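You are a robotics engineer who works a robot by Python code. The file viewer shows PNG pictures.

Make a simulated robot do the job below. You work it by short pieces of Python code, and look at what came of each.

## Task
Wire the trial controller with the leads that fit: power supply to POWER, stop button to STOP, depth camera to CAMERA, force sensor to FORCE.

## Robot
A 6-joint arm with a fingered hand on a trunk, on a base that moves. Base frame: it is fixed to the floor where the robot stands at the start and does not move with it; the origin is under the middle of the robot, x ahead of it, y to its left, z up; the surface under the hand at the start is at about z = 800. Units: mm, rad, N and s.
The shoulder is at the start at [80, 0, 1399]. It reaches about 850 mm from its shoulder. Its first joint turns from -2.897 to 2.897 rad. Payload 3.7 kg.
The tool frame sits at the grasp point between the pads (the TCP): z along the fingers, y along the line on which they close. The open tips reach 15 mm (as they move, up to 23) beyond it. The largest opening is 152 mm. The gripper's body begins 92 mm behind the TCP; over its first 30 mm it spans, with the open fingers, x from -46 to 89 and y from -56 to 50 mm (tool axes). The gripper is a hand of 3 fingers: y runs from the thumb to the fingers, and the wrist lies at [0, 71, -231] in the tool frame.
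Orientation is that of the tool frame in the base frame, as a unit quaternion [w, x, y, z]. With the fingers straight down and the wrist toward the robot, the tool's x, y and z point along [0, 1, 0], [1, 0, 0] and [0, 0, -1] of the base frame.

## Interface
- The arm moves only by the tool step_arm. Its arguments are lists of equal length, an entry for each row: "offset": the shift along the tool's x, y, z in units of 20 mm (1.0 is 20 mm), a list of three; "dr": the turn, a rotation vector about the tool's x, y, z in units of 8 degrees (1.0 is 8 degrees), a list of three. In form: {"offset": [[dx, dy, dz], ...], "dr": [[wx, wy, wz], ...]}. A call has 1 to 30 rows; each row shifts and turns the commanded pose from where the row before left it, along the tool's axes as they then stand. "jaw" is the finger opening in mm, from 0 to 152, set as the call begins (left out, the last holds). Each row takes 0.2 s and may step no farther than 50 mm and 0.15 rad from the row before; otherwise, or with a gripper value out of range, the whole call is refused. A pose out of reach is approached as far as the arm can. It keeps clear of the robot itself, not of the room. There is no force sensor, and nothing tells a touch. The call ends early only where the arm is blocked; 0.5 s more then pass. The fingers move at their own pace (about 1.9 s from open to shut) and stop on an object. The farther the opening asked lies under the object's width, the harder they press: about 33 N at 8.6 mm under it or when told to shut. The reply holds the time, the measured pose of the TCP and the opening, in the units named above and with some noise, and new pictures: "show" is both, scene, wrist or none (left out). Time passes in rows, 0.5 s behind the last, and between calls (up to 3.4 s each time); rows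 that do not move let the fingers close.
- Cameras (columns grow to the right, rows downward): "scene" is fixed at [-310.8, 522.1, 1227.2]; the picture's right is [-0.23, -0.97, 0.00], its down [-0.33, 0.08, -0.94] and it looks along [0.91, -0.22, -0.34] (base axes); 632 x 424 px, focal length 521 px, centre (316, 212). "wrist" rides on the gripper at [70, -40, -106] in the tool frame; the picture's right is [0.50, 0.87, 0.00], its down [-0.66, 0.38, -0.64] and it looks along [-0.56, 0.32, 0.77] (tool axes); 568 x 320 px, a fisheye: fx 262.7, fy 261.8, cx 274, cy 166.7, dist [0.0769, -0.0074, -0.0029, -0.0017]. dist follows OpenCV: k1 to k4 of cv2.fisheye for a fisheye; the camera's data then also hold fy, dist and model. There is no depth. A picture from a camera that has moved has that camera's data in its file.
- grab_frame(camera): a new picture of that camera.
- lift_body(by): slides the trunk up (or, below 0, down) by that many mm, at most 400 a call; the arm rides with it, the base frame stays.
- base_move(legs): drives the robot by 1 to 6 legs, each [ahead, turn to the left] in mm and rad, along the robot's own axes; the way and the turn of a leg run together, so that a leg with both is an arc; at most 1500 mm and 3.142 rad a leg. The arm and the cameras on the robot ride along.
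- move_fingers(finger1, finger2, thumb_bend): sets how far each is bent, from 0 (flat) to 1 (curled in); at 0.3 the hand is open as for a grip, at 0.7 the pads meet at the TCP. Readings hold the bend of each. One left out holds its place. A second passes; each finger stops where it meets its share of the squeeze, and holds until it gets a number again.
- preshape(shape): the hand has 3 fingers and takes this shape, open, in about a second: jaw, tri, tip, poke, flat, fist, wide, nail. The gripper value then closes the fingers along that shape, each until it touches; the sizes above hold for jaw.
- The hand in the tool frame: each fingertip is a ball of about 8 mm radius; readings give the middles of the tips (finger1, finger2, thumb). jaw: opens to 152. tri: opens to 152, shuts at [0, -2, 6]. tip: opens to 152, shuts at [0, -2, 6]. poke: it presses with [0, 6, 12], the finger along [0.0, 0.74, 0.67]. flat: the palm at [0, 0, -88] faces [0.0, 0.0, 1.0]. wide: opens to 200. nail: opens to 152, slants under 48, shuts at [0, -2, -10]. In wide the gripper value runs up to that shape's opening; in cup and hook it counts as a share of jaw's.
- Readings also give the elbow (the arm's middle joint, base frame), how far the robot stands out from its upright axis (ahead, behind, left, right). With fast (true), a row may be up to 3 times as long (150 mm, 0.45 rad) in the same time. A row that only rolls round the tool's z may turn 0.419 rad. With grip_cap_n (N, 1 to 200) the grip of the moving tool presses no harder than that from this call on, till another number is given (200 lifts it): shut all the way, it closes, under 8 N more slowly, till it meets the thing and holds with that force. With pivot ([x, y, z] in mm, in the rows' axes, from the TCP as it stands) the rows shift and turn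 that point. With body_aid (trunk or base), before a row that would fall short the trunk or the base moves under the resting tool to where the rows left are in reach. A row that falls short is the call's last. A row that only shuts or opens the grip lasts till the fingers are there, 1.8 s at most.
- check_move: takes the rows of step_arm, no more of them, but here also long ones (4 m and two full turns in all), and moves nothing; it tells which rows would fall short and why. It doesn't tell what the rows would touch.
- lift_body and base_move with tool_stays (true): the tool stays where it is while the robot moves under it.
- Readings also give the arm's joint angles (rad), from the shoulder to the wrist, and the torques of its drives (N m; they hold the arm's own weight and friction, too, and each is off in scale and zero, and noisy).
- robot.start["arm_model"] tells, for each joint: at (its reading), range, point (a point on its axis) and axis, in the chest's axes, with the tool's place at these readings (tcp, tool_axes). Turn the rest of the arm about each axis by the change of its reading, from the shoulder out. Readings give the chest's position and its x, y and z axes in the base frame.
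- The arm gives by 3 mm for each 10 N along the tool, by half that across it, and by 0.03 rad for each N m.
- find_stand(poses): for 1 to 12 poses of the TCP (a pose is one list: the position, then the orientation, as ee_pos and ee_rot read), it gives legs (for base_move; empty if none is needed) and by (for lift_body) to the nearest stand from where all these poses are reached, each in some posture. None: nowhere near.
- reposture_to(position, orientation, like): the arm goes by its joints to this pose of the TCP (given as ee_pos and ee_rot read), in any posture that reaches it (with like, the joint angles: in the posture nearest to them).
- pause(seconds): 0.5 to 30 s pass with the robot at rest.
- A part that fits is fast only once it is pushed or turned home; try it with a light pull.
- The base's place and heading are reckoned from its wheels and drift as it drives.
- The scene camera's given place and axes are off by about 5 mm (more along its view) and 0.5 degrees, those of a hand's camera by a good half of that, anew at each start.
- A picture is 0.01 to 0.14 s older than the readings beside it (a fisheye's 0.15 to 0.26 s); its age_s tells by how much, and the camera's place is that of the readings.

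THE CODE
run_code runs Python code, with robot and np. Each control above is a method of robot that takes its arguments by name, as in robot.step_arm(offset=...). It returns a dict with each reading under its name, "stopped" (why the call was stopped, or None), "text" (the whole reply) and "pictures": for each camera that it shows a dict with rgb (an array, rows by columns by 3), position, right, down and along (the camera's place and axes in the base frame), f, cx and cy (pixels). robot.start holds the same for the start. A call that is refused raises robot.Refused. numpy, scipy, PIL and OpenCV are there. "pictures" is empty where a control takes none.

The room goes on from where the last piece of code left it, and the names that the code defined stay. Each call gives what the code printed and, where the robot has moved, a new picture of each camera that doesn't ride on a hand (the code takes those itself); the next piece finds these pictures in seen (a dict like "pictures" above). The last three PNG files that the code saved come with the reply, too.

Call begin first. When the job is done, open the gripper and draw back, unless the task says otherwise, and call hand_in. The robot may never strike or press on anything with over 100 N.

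Request:
begin()

```text
The code runs in /workdir/runs/start0.
clock: 0.0
ee_pos: [531.0, 276.4, 1039.3]
ee_rot: [0.0, 0.707, 0.707, 0.0]
finger_gap: 151.9
shape: jaw
bend: [0.3, 0.3, 0.3]
fingertips: [[72.2, 42.1, 5.7], [-71.8, 41.9, 5.6], [0.6, -83.9, 6.6]]
joint angles: [-0.487, 1.326, 0.0, 0.068, 0.339, -2.011, 0.534]
joint torques: [-0.76, 23.57, 1.72, 6.15, 0.3, -0.52, -0.06]
elbow: [379.8, 159.1, 1350.9]
trunk travel left (down, up): [-760.0, 80.0]
robot x, y, heading: [-1.2, 0.8, -0.003]
stands out: [664.0, 268.0, 372.0, 304.0]
chest position: [0.3, -1.1, 1400.4]
chest axes: [[1.0, 0.0, 0.0], [0.0, 1.0, -0.0001], [0.0, 0.0001, 1.0]]
at 0 s; pictures: scene
```

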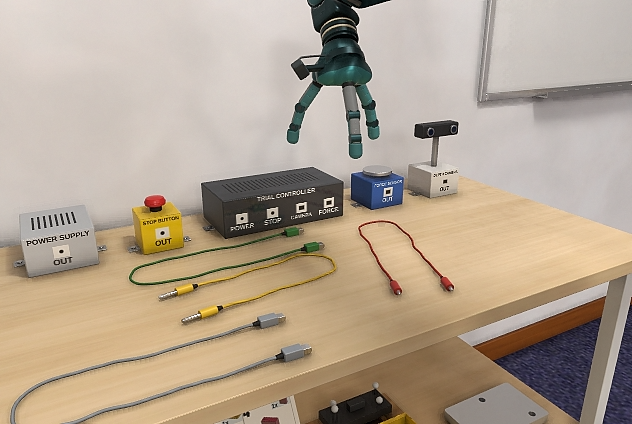

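```python
from PIL import Image
import json
s=robot.start
for k,v in s.items():
    if k not in('pictures','text'): print(k,v)
p=s['pictures']['scene']
print({k:v for k,v in p.items() if k!='rgb'})
im=Image.fromarray(p['rgb']); im.resize((1896,1272),Image.LANCZOS).save('s0.png')
r=robot.grab_frame(camera='wrist')
p=r['pictures']['wrist']
print({k:v for k,v in p.items() if k!='rgb'})
im=Image.fromarray(p['rgb']); im.resize((1704,960),Image.LANCZOS).save('w0.png')
```

```text
stopped None
clock 0.0
ee_pos [531.0, 276.4, 1039.3]
ee_rot [0.0, 0.707, 0.707, 0.0]
finger_gap 151.9
shape jaw
bend [0.3, 0.3, 0.3]
fingertips [[72.2, 42.1, 5.7], [-71.8, 41.9, 5.6], [0.6, -83.9, 6.6]]
joint angles [-0.487, 1.326, 0.0, 0.068, 0.339, -2.011, 0.534]
joint torques [-0.76, 23.57, 1.72, 6.15, 0.3, -0.52, -0.06]
elbow [379.8, 159.1, 1350.9]
trunk travel left (down, up) [-760.0, 80.0]
robot x, y, heading [-1.2, 0.8, -0.003]
stands out [664.0, 268.0, 372.0, 304.0]
chest position [0.3, -1.1, 1400.4]
chest axes [[1.0, 0.0, 0.0], [0.0, 1.0, -0.0001], [0.0, 0.0001, 1.0]]
arm_model {'at': [-0.48695, 1.32645, 0.0, 0.06842, 0.33877, -2.0101, 0.53407], 'range': [[-2.86234, 2.86234], [-1.15192, 2.16421], [0.0, 0.0], [0.03491, 2.56563], [-2.86234, 2.86234], [-2.00713, 0.95993], [-3.00197, 3.00197]], 'point': [[79.9, -0.2, 98.3], [79.9, -0.1, 0.1], [167.7, 46.3, -24.7], [380.1, 158.8, -48.4], [447.6, 194.5, -97.6], [602.4, 276.5, -128.7], [557.4, 276.5, -182.3]], 'axis': [[0.0, 0.0001, -1.0], [0.4679, -0.8838, -0.0001], [0.0, 0.0, 0.0], [0.4679, -0.8838, -0.0001], [0.8702, 0.4607, -0.1748], [0.3899, -0.8607, -0.3273], [-0.6427, 0.0001, -0.7661]], 'slides': [False, False, False, False, False, False, False], 'tcp': [531.7, 276.5, -359.3], 'tool_axes': [[0.0, 1.0, 0.0002], [1.0, 0.0, 0.0001], [0.0001, 0.0002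, -1.0]]}
{'position': array([-310.8,  522.1, 1227.2]), 'right': array([-0.2342, -0.9722,  0.    ]), 'down': array([-0.3296,  0.0794, -0.9408]), 'along': array([ 0.9146, -0.2203, -0.339 ]), 'f': 521.4, 'cx': 316.0, 'cy': 212.0, 'age_s': 0.102}
{'position': array([ 491.3,  345.8, 1145.5]), 'right': array([ 8.655e-01,  5.009e-01, -2.000e-04]), 'down': array([ 0.384 , -0.6632,  0.6424]), 'along': array([ 0.3217, -0.5561, -0.7664]), 'f': 262.7, 'cx': 274.0, 'cy': 166.7, 'fy': 261.8, 'dist': array([ 0.0769, -0.0074, -0.0029, -0.0017]), 'model': 'fisheye', 'age_s': 0.198}
at 0 s; pictures: s0.png, w0.png
```

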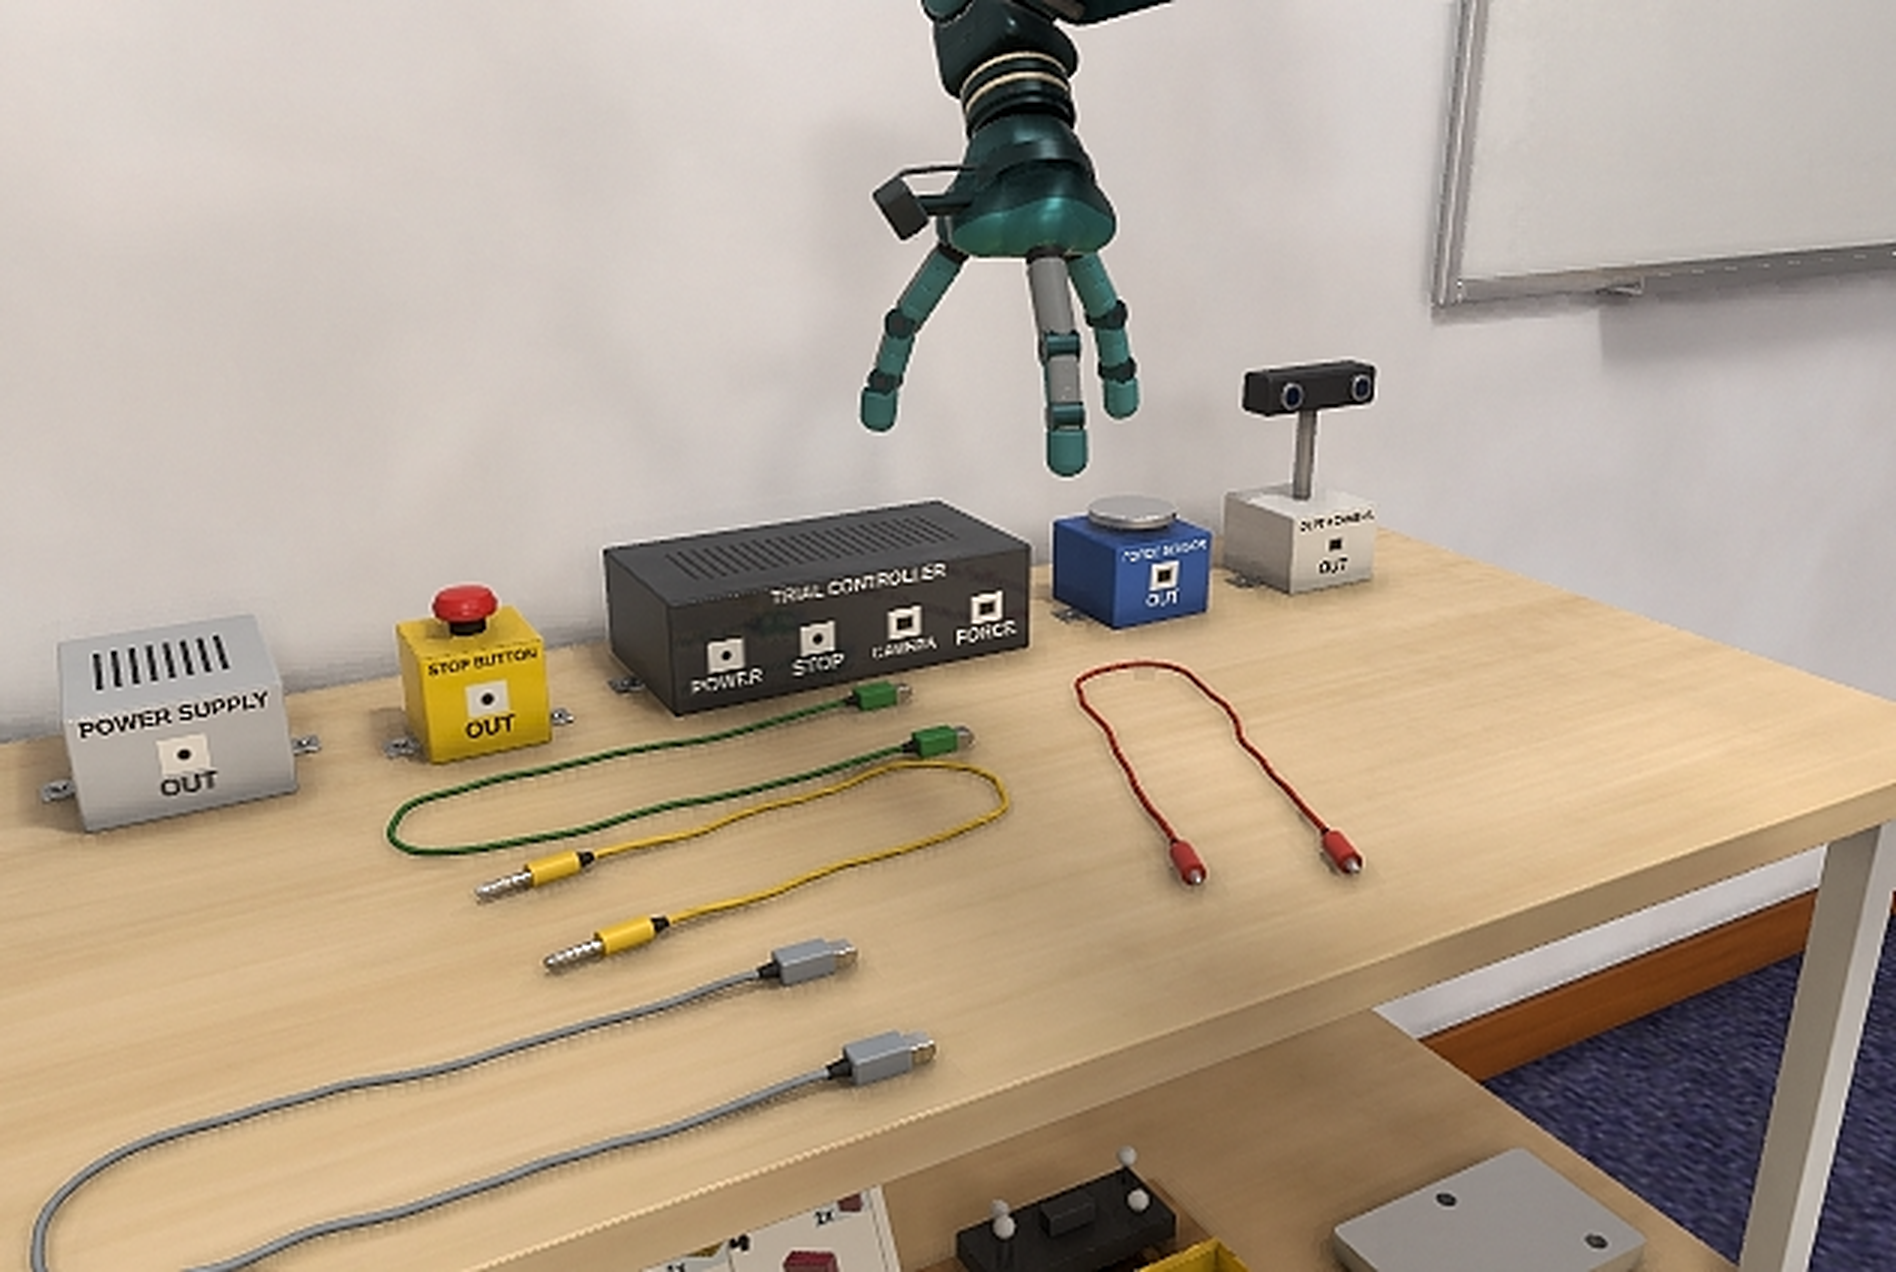

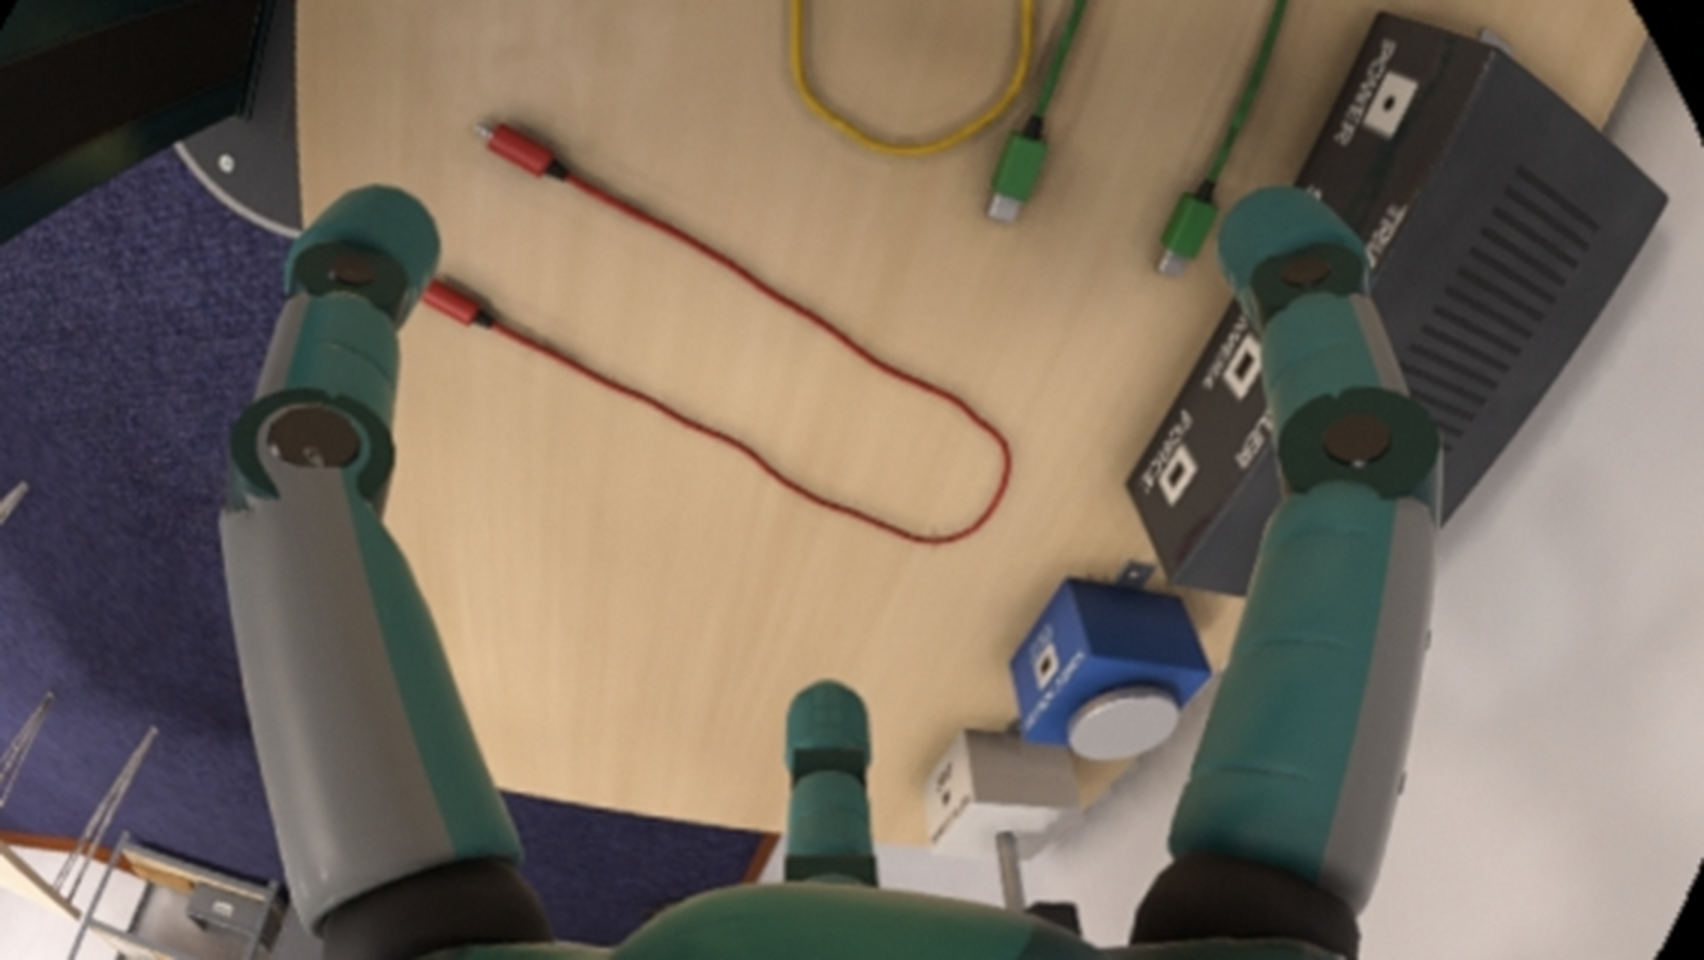

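```python
import cv2
from scipy.spatial.transform import Rotation as Rot
np.set_printoptions(precision=2,suppress=True,linewidth=150)
def ray(p,u,v):
    if p.get('model')=='fisheye':
        K=np.array([[p['f'],0,p['cx']],[0,p['fy'],p['cy']],[0,0,1.]])
        xd=(u-p['cx'])/p['f']; yd=(v-p['cy'])/p['fy']
        td=np.hypot(xd,yd); k=p['dist']; t=td
        for i in range(20):
            f=t*(1+k[0]*t**2+k[1]*t**4+k[2]*t**6+k[3]*t**8)-td
            df=1+3*k[0]*t**2+5*k[1]*t**4+7*k[2]*t**6+9*k[3]*t**8
            t-=f/df
        s=np.sin(t)/max(td,1e-9)
        d=np.array([xd*s,yd*s,np.cos(t)])
    else:
        d=np.array([(u-p['cx'])/p['f'],(v-p['cy'])/p['f'],1.])
    d=d[0]*p['right']+d[1]*p['down']+d[2]*p['along']
    return np.array(p['position'],float),d/np.linalg.norm(d)
def proj(p,X):
    X=np.asarray(X,float); d=X-p['position']
    x=d@p['right'];y=d@p['down'];z=d@p['along']
    if p.get('model')=='fisheye':
        r=np.hypot(x,y); t=np.arctan2(r,z);k=p['dist']
        td=t*(1+k[0]*t**2+k[1]*t**4+k[2]*t**6+k[3]*t**8)
        s=td/np.maximum(r,1e-9)
        return np.stack([p['cx']+p['f']*x*s,p['cy']+p['fy']*y*s],-1)
    return np.stack([p['cx']+p['f']*x/z,p['cy']+p['f']*y/z],-1)
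def onz(p,u,v,z):
    o,d=ray(p,u,v); return o+d*(z-o[2])/d[2]
def tri(obs):
    A=np.zeros((3,3));b=np.zeros(3)
    rs=[ray(*o) for o in obs]
    for o,d in rs:
        M=np.eye(3)-np.outer(d,d);A+=M;b+=M@o
    X=np.linalg.solve(A,b)
    return X,[float(np.linalg.norm(np.cross(X-o,d))) for o,d in rs]
S0=robot.start['pictures']['scene']; W0=p
def S(u,v): return ((u+.5)/3-.5,(v+.5)/3-.5)
for n,(u,v,z) in dict(psL=(85,830,800),psR=(298,792,800),stL=(430,765,800),stR=(552,742,800),cL=(678,715,800),cR=(1030,647,800),fL=(1113,628,800),fR=(1209,612,800),dL=(1289,594,800),dR=(1373,580,800),
  g1=(875,696,806),g2=(935,741,806),y1=(553,868,806),y2=(625,935,806),gr1=(803,962,806),gr2=(876,1058,806),r1=(1186,860,806),r2=(1341,850,806),edge1=(490,1265,800),edge2=(1890,783,800),back1=(0,742,800),back2=(1378,532,800)).items():
    print(n,onz(S0,*S(u,v),z))
for n,(a,b) in dict(g1=((875,696),(1192,224)),g2=((935,741),(1020,168)),r1=((1186,860),(520,150)),cR=((1030,647),(1128,485)),pw=((725,655),(1389,104)),fo=((986,607),(1178,476)),fs=((1164,575),(1045,665)),dc=((1335,544),(946,799))).items():
    print(n,tri([(S0,*S(*a)),(W0,*S(*b))]))
```

```text
psL [631.03 828.6  800.  ]
psR [657.22 712.05 800.  ]
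stL [680.56 633.8  800.  ]
stR [700.4  555.86 800.  ]
cL [728.37 469.07 800.  ]
cR [804.04 187.61 800.  ]
fL [831.44 108.86 800.  ]
fR [850.87  16.83 800.  ]
dL [879.86 -69.72 800.  ]
dR [ 899.27 -160.26  800.  ]
g1 [716.37 329.42 806.  ]
g2 [627.76 305.69 806.  ]
y1 [504.58 555.19 806.  ]
y2 [420.94 519.01 806.  ]
gr1 [373.22 433.   806.  ]
gr2 [284.37 412.89 806.  ]
r1 [430.   204.92 806.  ]
r2 [420.51 113.51 806.  ]
edge1 [196.44 579.83 800.  ]
edge2 [ 432.82 -276.37  800.  ]
back1 [788.2  920.31 800.  ]
back2 [1040.42 -240.27  800.  ]
g1 (array([692.22, 333.17, 815.76]), [0.7694741355057927, 0.7694741355057552])
g2 (array([610.38, 308.54, 813.74]), [1.1215567946283593, 1.1215567946284144])
r1 (array([419.38, 209.56, 812.01]), [0.10048912598532224, 0.10048912598529039])
cR (array([775.52, 197.91, 810.61]), [1.7301752298003774, 1.730175229800441])
pw (array([712.54, 431.66, 846.17]), [3.9510519704681943, 3.9510519704683444])
fo (array([759.69, 235.76, 851.86]), [0.0362652679328248, 0.036265267932832204])
fs (array([800.83,  81.73, 850.85]), [3.389316019906577, 3.3893160199068646])
dc (array([854.62, -93.01, 846.98]), [4.922435080531075, 4.922435080530816])
at 0 s; pictures: none, as the robot has not moved
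```

```python
def q2R(q): return Rot.from_quat([q[1],q[2],q[3],q[0]]).as_matrix()
def R2q(R):
    q=Rot.from_matrix(R).as_quat(); return [float(q[3]),float(q[0]),float(q[1]),float(q[2])]
last=robot.start
def upd(r):
    global last
    last=r; return r
def pose(r=None):
    r=r or last
    return np.array(r['ee_pos'],float),q2R(r['ee_rot'])
def hold(n=1,**kw):
    return upd(robot.step_arm(offset=[[0,0,0]]*n,dr=[[0,0,0]]*n,**kw))
print(r.keys())
print(r['text'])
for sh in ['nail','tip','jaw']:
    r=upd(robot.preshape(shape=sh))
    for j in [60,40,25,14,0]:
        r=hold(1,jaw=j)
        print(sh,j,r['finger_gap'],r['fingertips'],r['bend'],r['ee_pos'],r['clock'])
        if j==14:
            w=robot.grab_frame(camera='wrist')['pictures']['wrist']; s_=robot.grab_frame(camera='scene')['pictures']['scene']
            a=Image.fromarray(w['rgb']).resize((1136,640),Image.LANCZOS)
            b=Image.fromarray(s_['rgb']).crop((280,40,400,180)).resize((549,640),Image.LANCZOS)
            c=Image.new('RGB',(1685,640));c.paste(a,(0,0));c.paste(b,(1136,0));c.save(sh+'.png')
```

```text
dict_keys(['stopped', 'text', 'taken', 'pictures'])
taken
nail 60 59.1 [[33.0, 19.5, -1.6], [-32.0, 19.0, -2.1], [-0.4, -37.7, -1.1]] [0.56, 0.56, 0.47] [531.0, 276.4, 1039.3] 3.4
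nail 40 39.9 [[24.2, 14.4, -9.9], [-24.3, 14.8, -10.2], [0.0, -28.3, -10.2]] [0.65, 0.65, 0.51] [531.0, 276.4, 1039.3] 4.9
nail 25 23.0 [[17.1, 9.8, -9.5], [-17.2, 10.4, -10.2], [-0.2, -19.8, -10.6]] [0.7, 0.7, 0.56] [531.0, 276.4, 1039.3] 6.2
nail 14 14.1 [[13.2, 6.3, -10.3], [-12.9, 7.5, -11.6], [0.1, -15.3, -10.2]] [0.72, 0.72, 0.58] [531.0, 276.4, 1039.3] 7.5
nail 0 0.0 [[5.9, 3.7, -9.9], [-6.1, 3.3, -10.5], [0.1, -5.9, -10.0]] [0.75, 0.75, 0.88] [531.0, 276.4, 1039.3] 8.6
tip 60 59.7 [[33.2, 19.3, 6.1], [-33.2, 19.0, 6.1], [-0.2, -37.4, 6.3]] [0.54, 0.54, 0.55] [531.0, 276.4, 1039.3] 11.9
tip 40 37.7 [[19.9, 11.0, 3.8], [-19.2, 10.9, 3.9], [0.5, -23.2, 4.4]] [0.63, 0.63, 0.6] [531.0, 276.4, 1039.3] 13.0
tip 25 24.1 [[17.1, 9.1, 6.3], [-17.1, 9.7, 5.5], [-0.1, -20.4, 6.2]] [0.64, 0.64, 0.64] [531.1, 276.4, 1039.3] 14.3
tip 14 15.6 [[7.8, 5.1, 3.6], [-9.1, 4.5, 3.2], [0.2, -10.9, 4.3]] [0.71, 0.7, 0.66] [531.0, 276.4, 1039.3] 15.2
tip 0 0.0 [[5.8, 4.1, 5.9], [-6.0, 2.9, 5.0], [-0.2, -5.8, 5.6]] [0.71, 0.71, 0.7] [531.0, 276.4, 1039.3] 16.3
jaw 60 60.6 [[30.4, 17.4, 5.8], [-31.2, 18.8, 6.2], [0.1, -38.9, 6.0]] [0.56, 0.56, 0.53] [531.0, 276.4, 1039.3] 19.5
jaw 40 36.4 [[18.8, 11.5, 5.9], [-18.5, 11.2, 4.1], [0.2, -24.5, 5.6]] [0.63, 0.63, 0.61] [531.0, 276.4, 1039.3] 20.7
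jaw 25 23.8 [[15.9, 10.7, 5.4], [-17.3, 10.3, 5.6], [0.0, -19.8, 6.1]] [0.65, 0.65, 0.64] [531.0, 276.4, 1039.3] 21.8
jaw 14 15.0 [[11.2, 6.5, 5.1], [-11.9, 7.2, 6.1], [0.1, -14.9, 6.8]] [0.67, 0.67, 0.66] [531.0, 276.4, 1039.3] 22.6
jaw 0 0.0 [[5.9, 3.1, 6.3], [-6.3, 3.0, 5.8], [0.1, -6.4, 4.6]] [0.71, 0.71, 0.71] [531.0, 276.4, 1039.3] 23.7
at 24 s; pictures: scene, nail.png, tip.png, jaw.png
```

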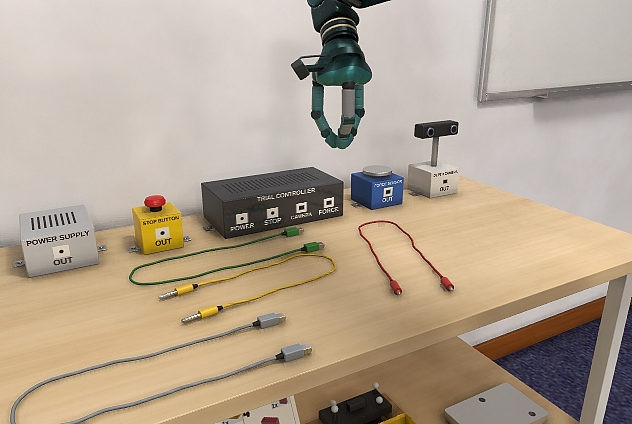

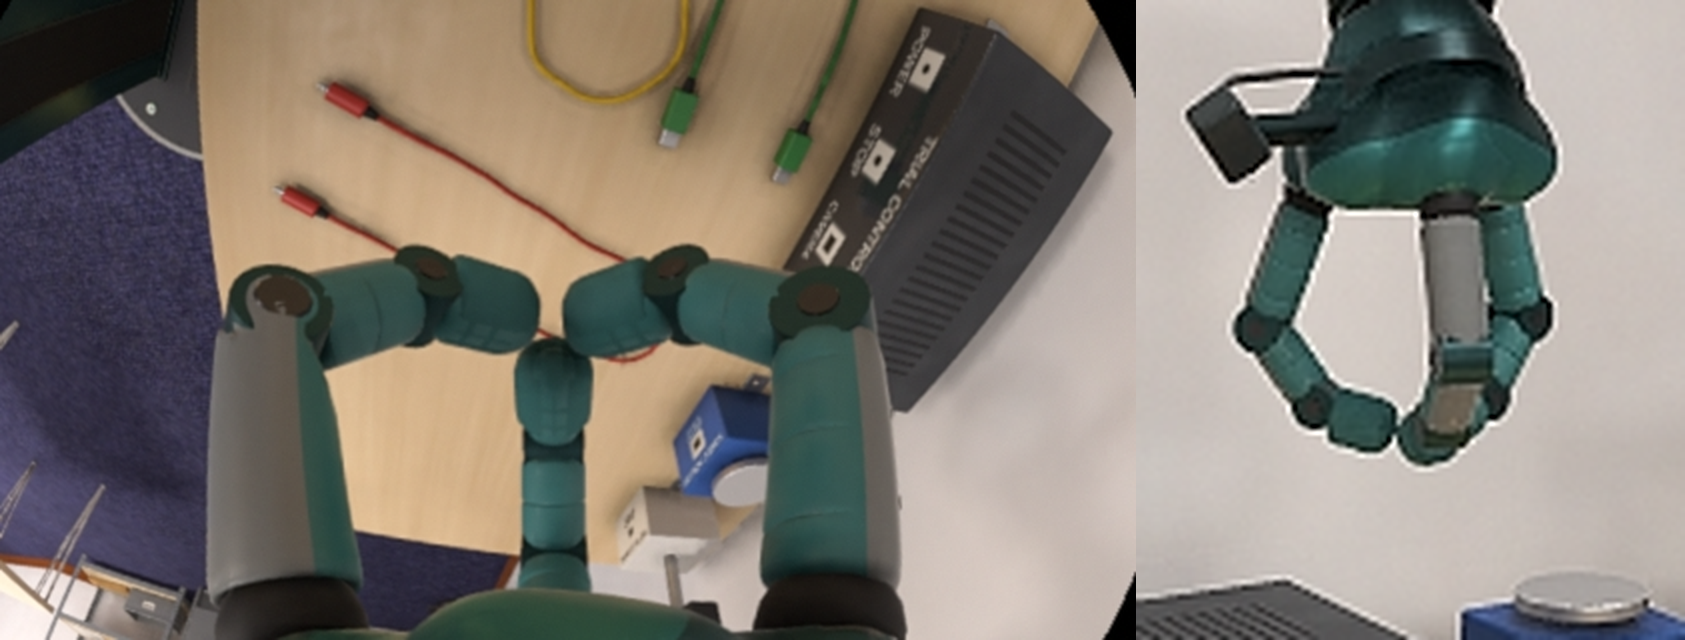

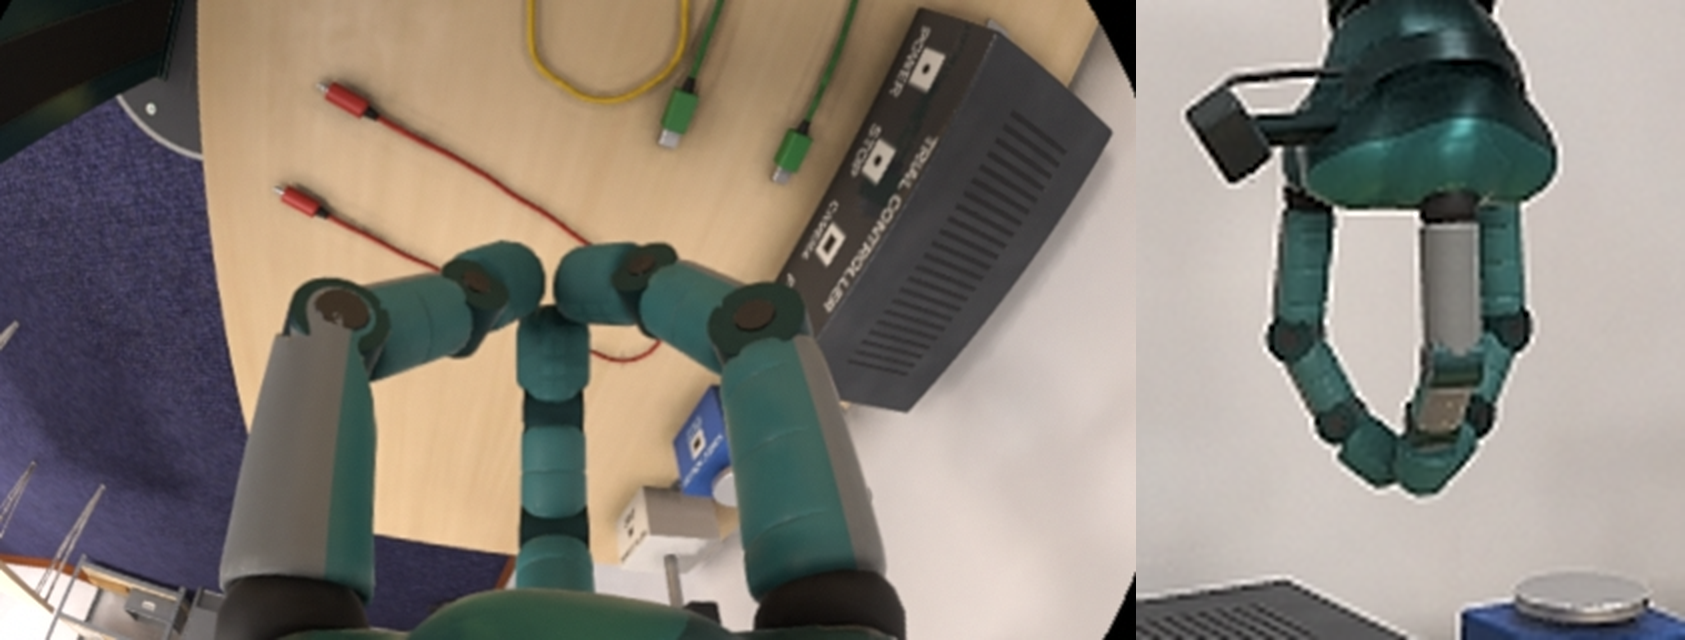

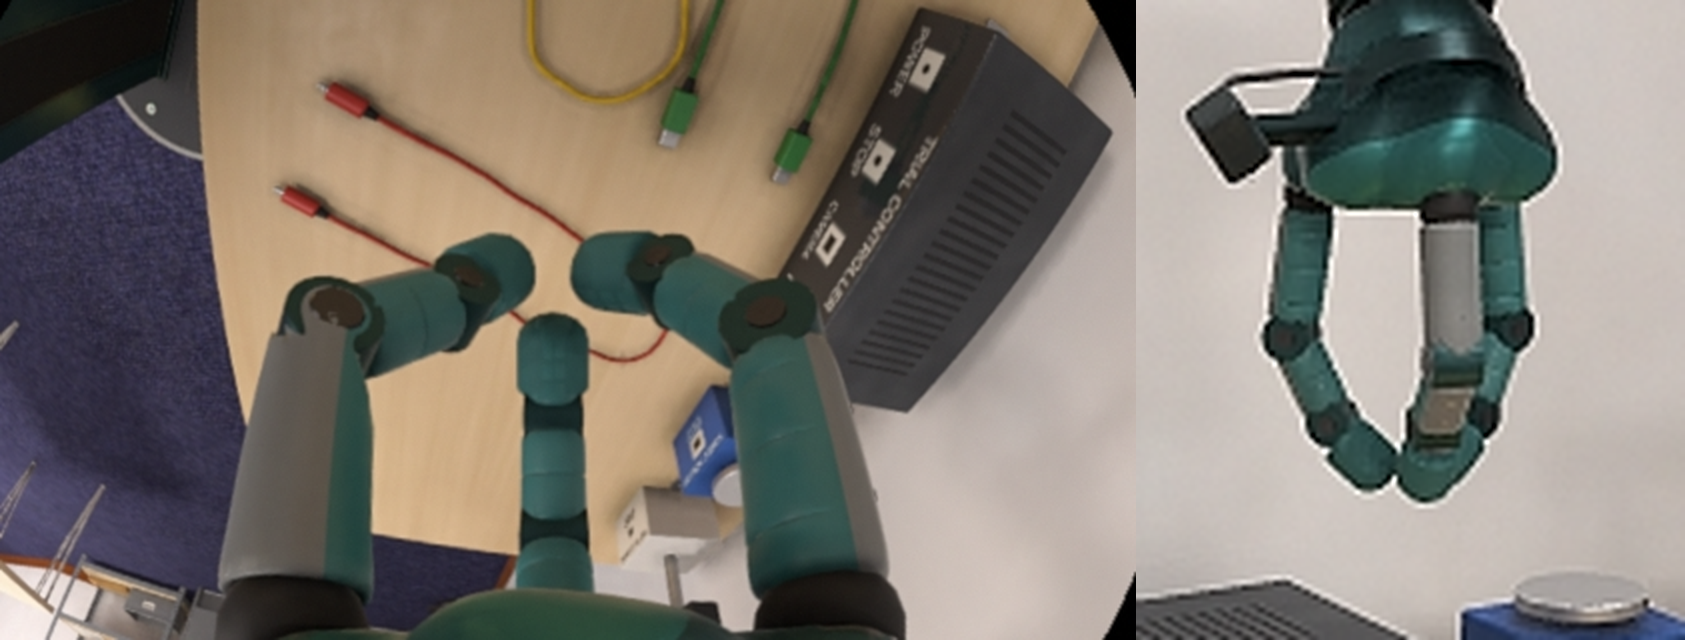

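```python
def shot(name,crop=(280,40,400,180)):
    w=robot.grab_frame(camera='wrist')['pictures']['wrist']; s_=robot.grab_frame(camera='scene')['pictures']['scene']
    a=Image.fromarray(w['rgb']).resize((1136,640),Image.LANCZOS)
    wd=int((crop[2]-crop[0])*640/(crop[3]-crop[1]))
    b=Image.fromarray(s_['rgb']).crop(crop).resize((wd,640),Image.LANCZOS)
    c=Image.new('RGB',(1136+wd,640));c.paste(a,(0,0));c.paste(b,(1136,0));c.save(name+'.png')
    return w,s_
r=hold(1,jaw=152)
for b in [0.5,0.6,0.7,0.8,0.9,1.0]:
    r=upd(robot.move_fingers(finger1=b)); r=upd(robot.pause(seconds=0.5))
    print(b,r['fingertips'],r['bend'])
    if b in(0.8,1.0): shot('b%d'%(b*10))
r=upd(robot.move_fingers(finger2=0.65,thumb_bend=0.65));r=upd(robot.pause(seconds=0.5))
print(r['fingertips'],r['bend'])
shot('c')
print(r['text'])
```

```text
0.5 [[39.8, 23.1, 6.5], [-73.4, 41.8, 5.9], [0.0, -83.7, 5.5]] [0.5, 0.3, 0.32]
0.6 [[22.6, 13.1, 6.0], [-73.4, 41.8, 5.9], [0.4, -84.9, 5.8]] [0.6, 0.3, 0.32]
0.7 [[7.1, 4.6, 7.1], [-73.4, 41.8, 5.9], [0.4, -84.9, 5.8]] [0.7, 0.3, 0.33]
0.8 [[-7.4, -4.2, -9.0], [-73.4, 41.8, 5.9], [0.4, -84.9, 5.8]] [0.8, 0.3, 0.33]
0.9 [[-15.7, -9.0, -27.0], [-73.4, 41.8, 5.9], [0.4, -84.9, 5.8]] [0.9, 0.3, 0.33]
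1.0 [[-19.2, -11.6, -46.6], [-73.4, 41.8, 5.9], [0.4, -84.9, 5.8]] [1.0, 0.3, 0.31]
[[-19.2, -11.6, -46.6], [-15.9, 9.5, 5.8], [0.6, -12.8, 1.0]] [1.0, 0.65, 0.66]
clock: 35.9
ee_pos: [531.0, 276.4, 1039.3]
ee_rot: [0.0, 0.707, 0.707, 0.0]
finger_gap: 36.4
shape: fingers
bend: [1.0, 0.65, 0.66]
fingertips: [[-19.2, -11.6, -46.6], [-15.9, 9.5, 5.8], [0.6, -12.8, 1.0]]
joint angles: [-0.487, 1.326, 0.0, 0.068, 0.339, -2.011, 0.534]
joint torques: [-0.62, 23.55, 1.24, 6.3, 0.33, -0.47, 0.02]
elbow: [379.8, 159.1, 1350.9]
trunk travel left (down, up): [-760.0, 80.0]
robot x, y, heading: [-1.2, 0.8, -0.003]
stands out: [664.0, 268.0, 372.0, 304.0]
chest position: [0.3, -1.0, 1400.4]
chest axes: [[1.0, 0.0, -0.0001], [0.0, 1.0, -0.0001], [0.0001, 0.0001, 1.0]]
at 36 s; pictures: scene, b8.png, b10.png, c.png
```

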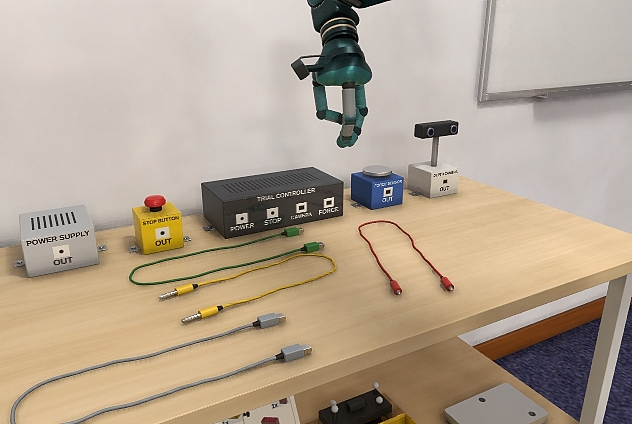

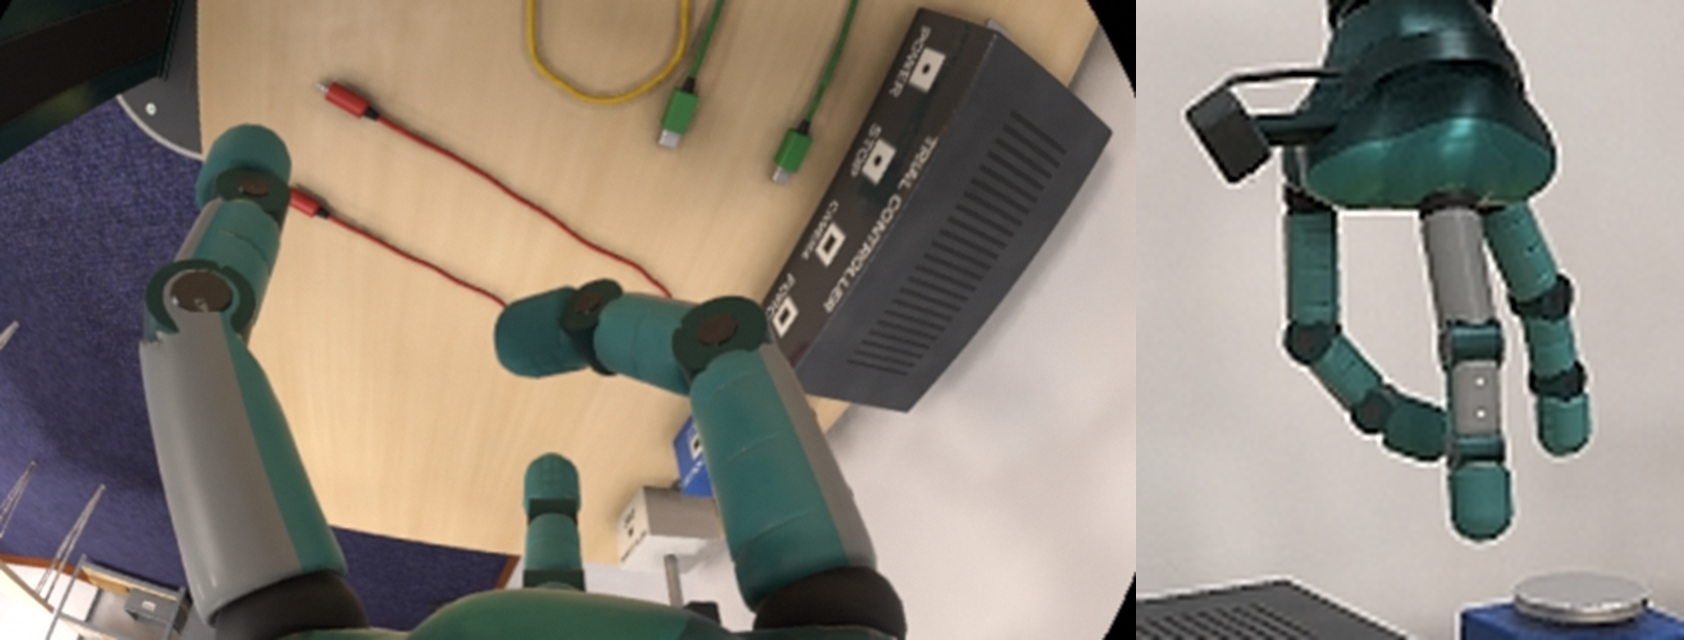

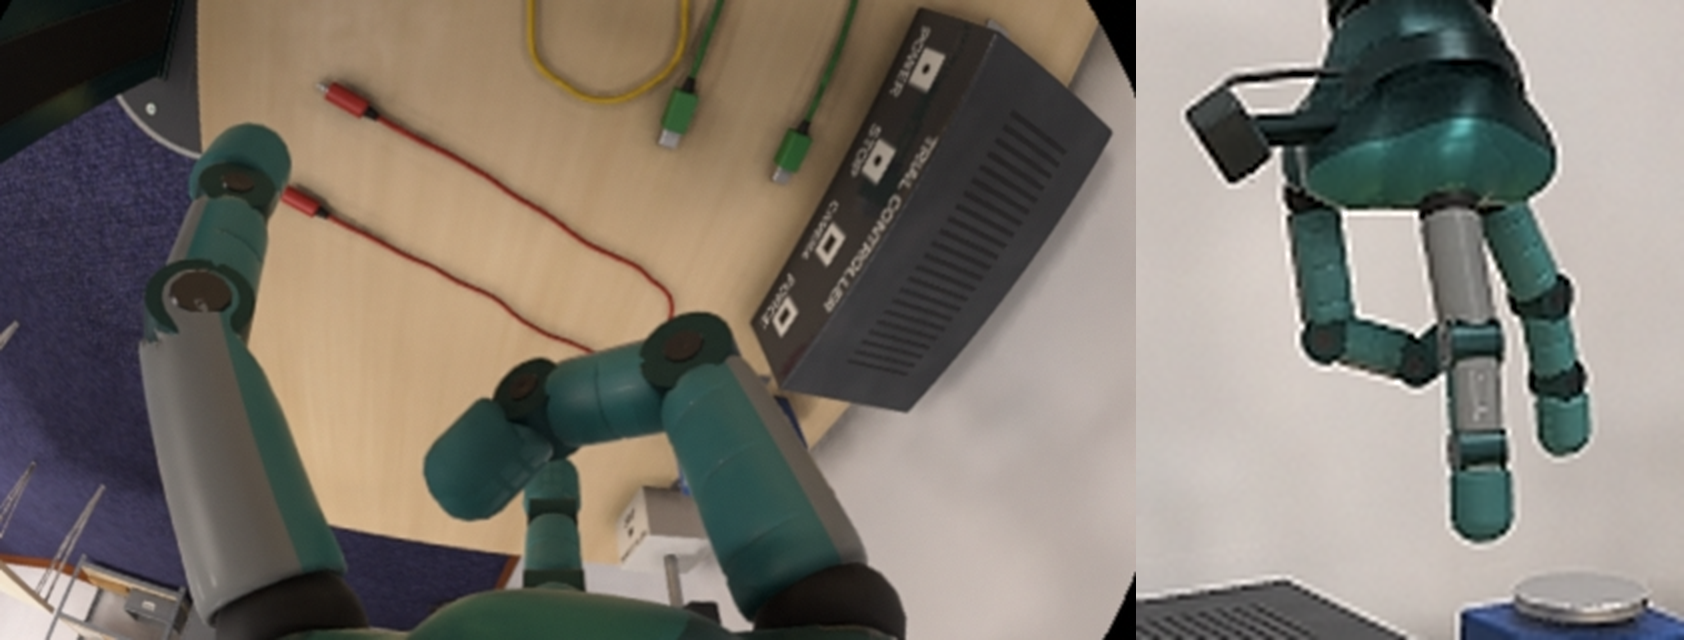

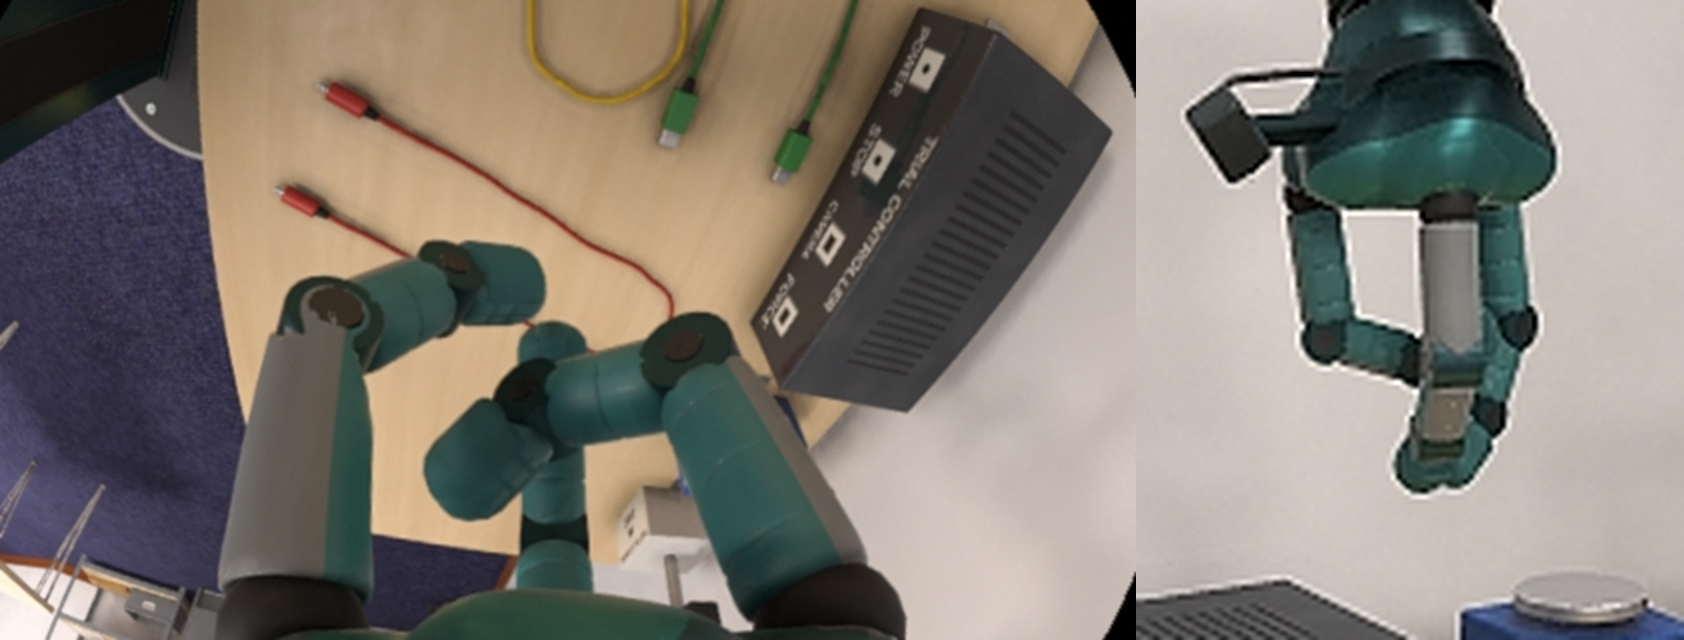

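```python
r=upd(robot.move_fingers(finger2=0.3,thumb_bend=0.3))
r=upd(robot.preshape(shape='jaw'))
D=np.pi/180
def HR(phi,psi,th,roll=0):
    f=np.array([np.cos(psi*D),np.sin(psi*D),0]);u=np.array([0,0,1.]);l=np.cross(u,f)
    z=np.sin(th*D)*f-np.cos(th*D)*u; a=np.cos(th*D)*f+np.sin(th*D)*u
    R=np.stack([a,-l,z],1)@Rot.from_euler('z',phi*D).as_matrix().T
    return Rot.from_rotvec(f*roll*D).as_matrix()@R
def rows(P0,R0,P1,R1,step=25,astep=0.12,n=None):
    rv=Rot.from_matrix(R0.T@R1).as_rotvec()
    d=np.asarray(P1,float)-P0
    n=n or max(1,int(np.ceil(np.linalg.norm(d)/step)),int(np.ceil(np.linalg.norm(rv)/astep)))
    off=[];dr=[]
    for i in range(n):
        Ri=R0@Rot.from_rotvec(rv*i/n).as_matrix()
        off.append((Ri.T@d/n/20).tolist()); dr.append((rv/n/(8*D)).tolist())
    return off,dr
def chk(P1,R1):
    P0,R0=pose(); off,dr=rows(P0,R0,P1,R1,step=50,astep=0.15)
    if len(off)>30: off,dr=rows(P0,R0,P1,R1,n=30)
    return robot.check_move(offset=off,dr=dr)
def goto(P1,R1=None,step=25,astep=0.12,verbose=True,**kw):
    P0,R0=pose()
    if R1 is None: R1=R0
    off,dr=rows(P0,R0,P1,R1,step,astep)
    for i in range(0,len(off),30):
        r=upd(robot.step_arm(offset=off[i:i+30],dr=dr[i:i+30],**kw))
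        if r['stopped']: print('STOPPED',r['stopped']);break
    P,R=pose()
    e=P-np.asarray(P1);ea=Rot.from_matrix(R@R1.T).as_rotvec()/D
    if verbose: print('at',P,'err',e,'aerr',ea,'q',r['joint angles'])
    return r
shots={}
def wshot(name,scale=3,save=True):
    robot.pause(seconds=0.5)
    r=robot.grab_frame(camera='wrist'); w=r['pictures']['wrist']
    w['P'],w['R']=pose(); shots[name]=w
    if save: Image.fromarray(w['rgb']).resize((568*scale,320*scale),Image.BICUBIC).save(name+'.png')
    return w
print(chk([640,320,960],HR(150,15,0))['text'])
print(robot.grab_frame(camera='wrist')['text'])
```

```text
would fall short: row 1, 2, 3, 4, 5, 6, 7, 8, 9 (row 1: joint 3, 5 at its end (1 is at the shoulder); short by 15.0 mm and 0.122 rad; no clear posture reaches the last pose from here; with body_aid the robot looks for a place from which the rows are in reach)
fingertips at the last pose, as now bent (base frame): [[582.0, 379.0, 954.0], [722.0, 342.0, 955.0], [619.0, 239.0, 954.0]]
taken
at 38 s; pictures: scene
```

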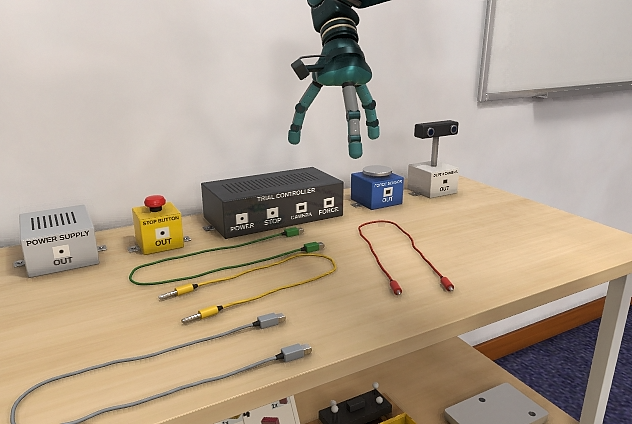

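```python
from scipy.optimize import least_squares
AM=robot.start['arm_model']
JI=[0,1,3,4,5,6]
AT=np.array(AM['at']);RNG=np.array(AM['range']);PT=np.array(AM['point']);AX=np.array(AM['axis'])
TA=np.array(AM['tool_axes']).T; U_,_,V_=np.linalg.svd(TA);TA=U_@V_
def rotm(a,t):
    a=a/np.linalg.norm(a);K=np.array([[0,-a[2],a[1]],[a[2],0,-a[0]],[-a[1],a[0],0]])
    return np.eye(3)+np.sin(t)*K+(1-np.cos(t))*K@K
def fk(q,full=False):
    R=np.eye(3);t=np.zeros(3);pts=[];axs=[]
    for i in JI:
        pts.append(R@PT[i]+t);axs.append(R@AX[i])
        Ri=rotm(AX[i],q[i]-AT[i]); t=t+R@(PT[i]-Ri@PT[i]); R=R@Ri
    if full: return R@np.array(AM['tcp'])+t,R@TA,np.array(pts),np.array(axs)
    return R@np.array(AM['tcp'])+t,R@TA
def chest(st):
    x,y,h,z=st; return np.array([x,y,z]),rotm(np.array([0,0,1.]),h)
def stand(r=None):
    r=r or last; c=r['chest position'];a=r['chest axes'][0]
    return (c[0],c[1],np.arctan2(a[1],a[0]),c[2])
def ik(P,R,st,q0=None,it=60):
    c,Rc=chest(st);Pc=Rc.T@(np.asarray(P,float)-c);Rr=Rc.T@R
    q=np.array(q0 if q0 is not None else last['joint angles'],float)
    for k in range(it):
        p_,R_,pts,axs=fk(q,True)
        e=np.r_[Pc-p_,200*Rot.from_matrix(Rr@R_.T).as_rotvec()]
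        if np.linalg.norm(e)<0.1:break
        J=np.vstack([np.cross(axs,p_-pts).T,200*axs.T])
        dq=np.linalg.solve(J.T@J+100*np.eye(6),J.T@e); dq*=min(1,0.4/np.abs(dq).max())
        q[JI]+=dq; q=np.clip(q,RNG[:,0],RNG[:,1])
    return q,np.linalg.norm(e)
def margin(q): return np.min(np.minimum(q-RNG[:,0],RNG[:,1]-q)[JI])
print(fk(np.array(last['joint angles'])),stand())
for z in [1400,1300,1200,1100]:
  for nm,P,R in [('B30 ctrl',[700,330,850],HR(-30,15,30)),('A30 ctrl',[700,330,850],HR(90,15,30)),('C30',[700,330,850],HR(210,15,30)),('survey',[640,320,920],HR(150,15,15)),('B30 fs',[780,80,850],HR(-30,15,30)),('B30 dc',[830,-95,850],HR(-30,15,30))]:
    q,e=ik(P,R,(0,0,0,z));print(z,nm,q,round(e,1))
```

```text
(array([ 531.22,  276.34, -359.55]), array([[-0.,  1., -0.],
       [ 1.,  0., -0.],
       [-0., -0., -1.]])) (0.3, -1.1, np.float64(0.0), 1400.4)
1400 B30 ctrl [-0.44  0.75  0.    0.49  0.94 -0.41  1.43] 64.0
1400 A30 ctrl [-0.51  1.07  0.    0.07  0.04 -1.25  0.23] 107.3
1400 C30 [-0.64  0.97  0.    0.07 -1.19 -0.77 -0.83] 85.1
1400 survey [-0.62  1.16  0.    0.07 -0.45 -1.53 -0.51] 72.0
1400 B30 fs [ 0.02  0.78  0.    0.49  0.99 -0.78  1.17] 81.0
1400 B30 dc [ 0.29  0.85  0.    0.43  0.9  -0.98  1.08] 142.4
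1300 B30 ctrl [-0.44  1.01  0.    0.24  1.07 -0.51  1.33] 2.0
1300 A30 ctrl [-0.51  1.21  0.    0.07  0.04 -1.4   0.23] 71.5
1300 C30 [-0.65  1.11  0.    0.07 -1.16 -0.91 -0.93] 34.9
1300 survey [-0.62  1.31  0.    0.07 -0.47 -1.68 -0.57] 45.7
1300 B30 fs [ 0.03  1.09  0.    0.1   1.16 -0.84  0.99] 31.2
1300 B30 dc [ 0.29  0.98  0.    0.43  0.94 -1.11  1.13] 95.1
1200 B30 ctrl [-0.46  1.06  0.    0.76  0.48 -0.89 -3.  ] 271.0
1200 A30 ctrl [-0.51  1.36  0.    0.07  0.04 -1.56  0.24] 48.8
1200 C30 [-0.65  1.12  0.    0.39 -1.01 -1.12 -1.25] 0.0
1200 survey [-0.62  1.46  0.    0.07 -0.49 -1.82 -0.65] 30.8
1200 B30 fs [ 0.02  1.18  0.    0.59  0.84 -1.   -3.  ] 424.6
1200 B30 dc [ 0.29  1.3   0.    0.03  1.04 -1.1   1.02] 63.6
1100 B30 ctrl [-0.46  1.15  0.    0.92  0.42 -1.12 -3.  ] 246.3
1100 A30 ctrl [-0.51  1.51  0.    0.07  0.04 -1.72  0.25] 39.5
1100 C30 [-0.61  1.44  0.    0.41 -0.81 -1.17  3.  ] 389.6
1100 survey [-0.62  1.62  0.    0.07 -0.54 -1.89 -0.74] 33.7
1100 B30 fs [-0.    1.49  0.    0.46  0.68 -1.39 -3.  ] 390.9
1100 B30 dc [ 0.29  1.19  0.    0.6   0.95 -1.33  1.38] 39.3
at 38 s; pictures: none, as the robot has not moved
```

```python
def ikbest(P,R,st=None,q0=None):
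    st=st or stand(); best=None
    c=[np.array(q0 if q0 is not None else last['joint angles'])]
    for q5 in(-1,0,1):
        for q7 in(-2,0,2): c.append(np.array([0,0.8,0,1.0,q5,-1.0,q7]))
    for q0_ in c:
        q,e=ik(P,R,st,q0_,it=40)
        sc=e-margin(q)*(e<0.5)
        if best is None or sc<best[0]-1e-3: best=(sc,q,e)
    return best[1],best[2]
def pathok(wps,st=None,q0=None,P0=None,R0=None,verbose=True):
    st=st or stand(); q=np.array(q0 if q0 is not None else last['joint angles'])
    if P0 is None: P0,R0=pose()
    worst=0;mm=9;mj=0
    for P1,R1 in wps:
        P1=np.array(P1,float);rv=Rot.from_matrix(R0.T@R1).as_rotvec()
        n=max(2,int(np.linalg.norm(P1-P0)/15),int(np.linalg.norm(rv)/0.06))
        for i in range(1,n+1):
            q2,e=ik(P0+(P1-P0)*i/n,R0@Rot.from_rotvec(rv*i/n).as_matrix(),st,q)
            mj=max(mj,np.abs(q2-q).max());q=q2;worst=max(worst,e);mm=min(mm,margin(q))
        if verbose: print('  q',q,'worst',round(worst,1),'margin',round(mm,2),'jump',round(mj,2))
        P0,R0=P1,R1
    return worst,mm,q
r=goto([500,250,1039],HR(90,0,15))
print(r['text'])
```

```text
at [ 531.1  276.4 1039.3] err [31.1 26.4  0.3] aerr [-0. 15.  0.] q [-0.487, 1.326, 0.0, 0.068, 0.339, -2.011, 0.534]
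clock: 38.4
ee_pos: [531.1, 276.4, 1039.3]
ee_rot: [0.0, 0.707, 0.707, 0.0]
finger_gap: 150.6
shape: jaw
bend: [0.3, 0.3, 0.31]
fingertips: [[72.0, 41.0, 6.6], [-73.2, 41.4, 6.0], [0.4, -84.2, 6.1]]
joint angles: [-0.487, 1.326, 0.0, 0.068, 0.339, -2.011, 0.534]
joint torques: [-0.66, 23.63, 1.48, 6.37, 0.3, -0.5, 0.01]
elbow: [379.8, 159.1, 1350.9]
out of reach, approached as far as the arm can: row 1 (row 1: joint 3, 5 at its end (1 is at the shoulder); short by 13.0 mm and 0.087 rad)
joints allow a turn about the tool's z of: [0.0, 0.0]
trunk travel left (down, up): [-760.0, 80.0]
robot x, y, heading: [-1.2, 0.8, -0.003]
stands out: [664.0, 268.0, 372.0, 304.0]
chest position: [0.3, -1.0, 1400.4]
chest axes: [[1.0, 0.0, -0.0001], [0.0, 1.0, -0.0001], [0.0001, 0.0001, 1.0]]
at 38 s; pictures: scene
```

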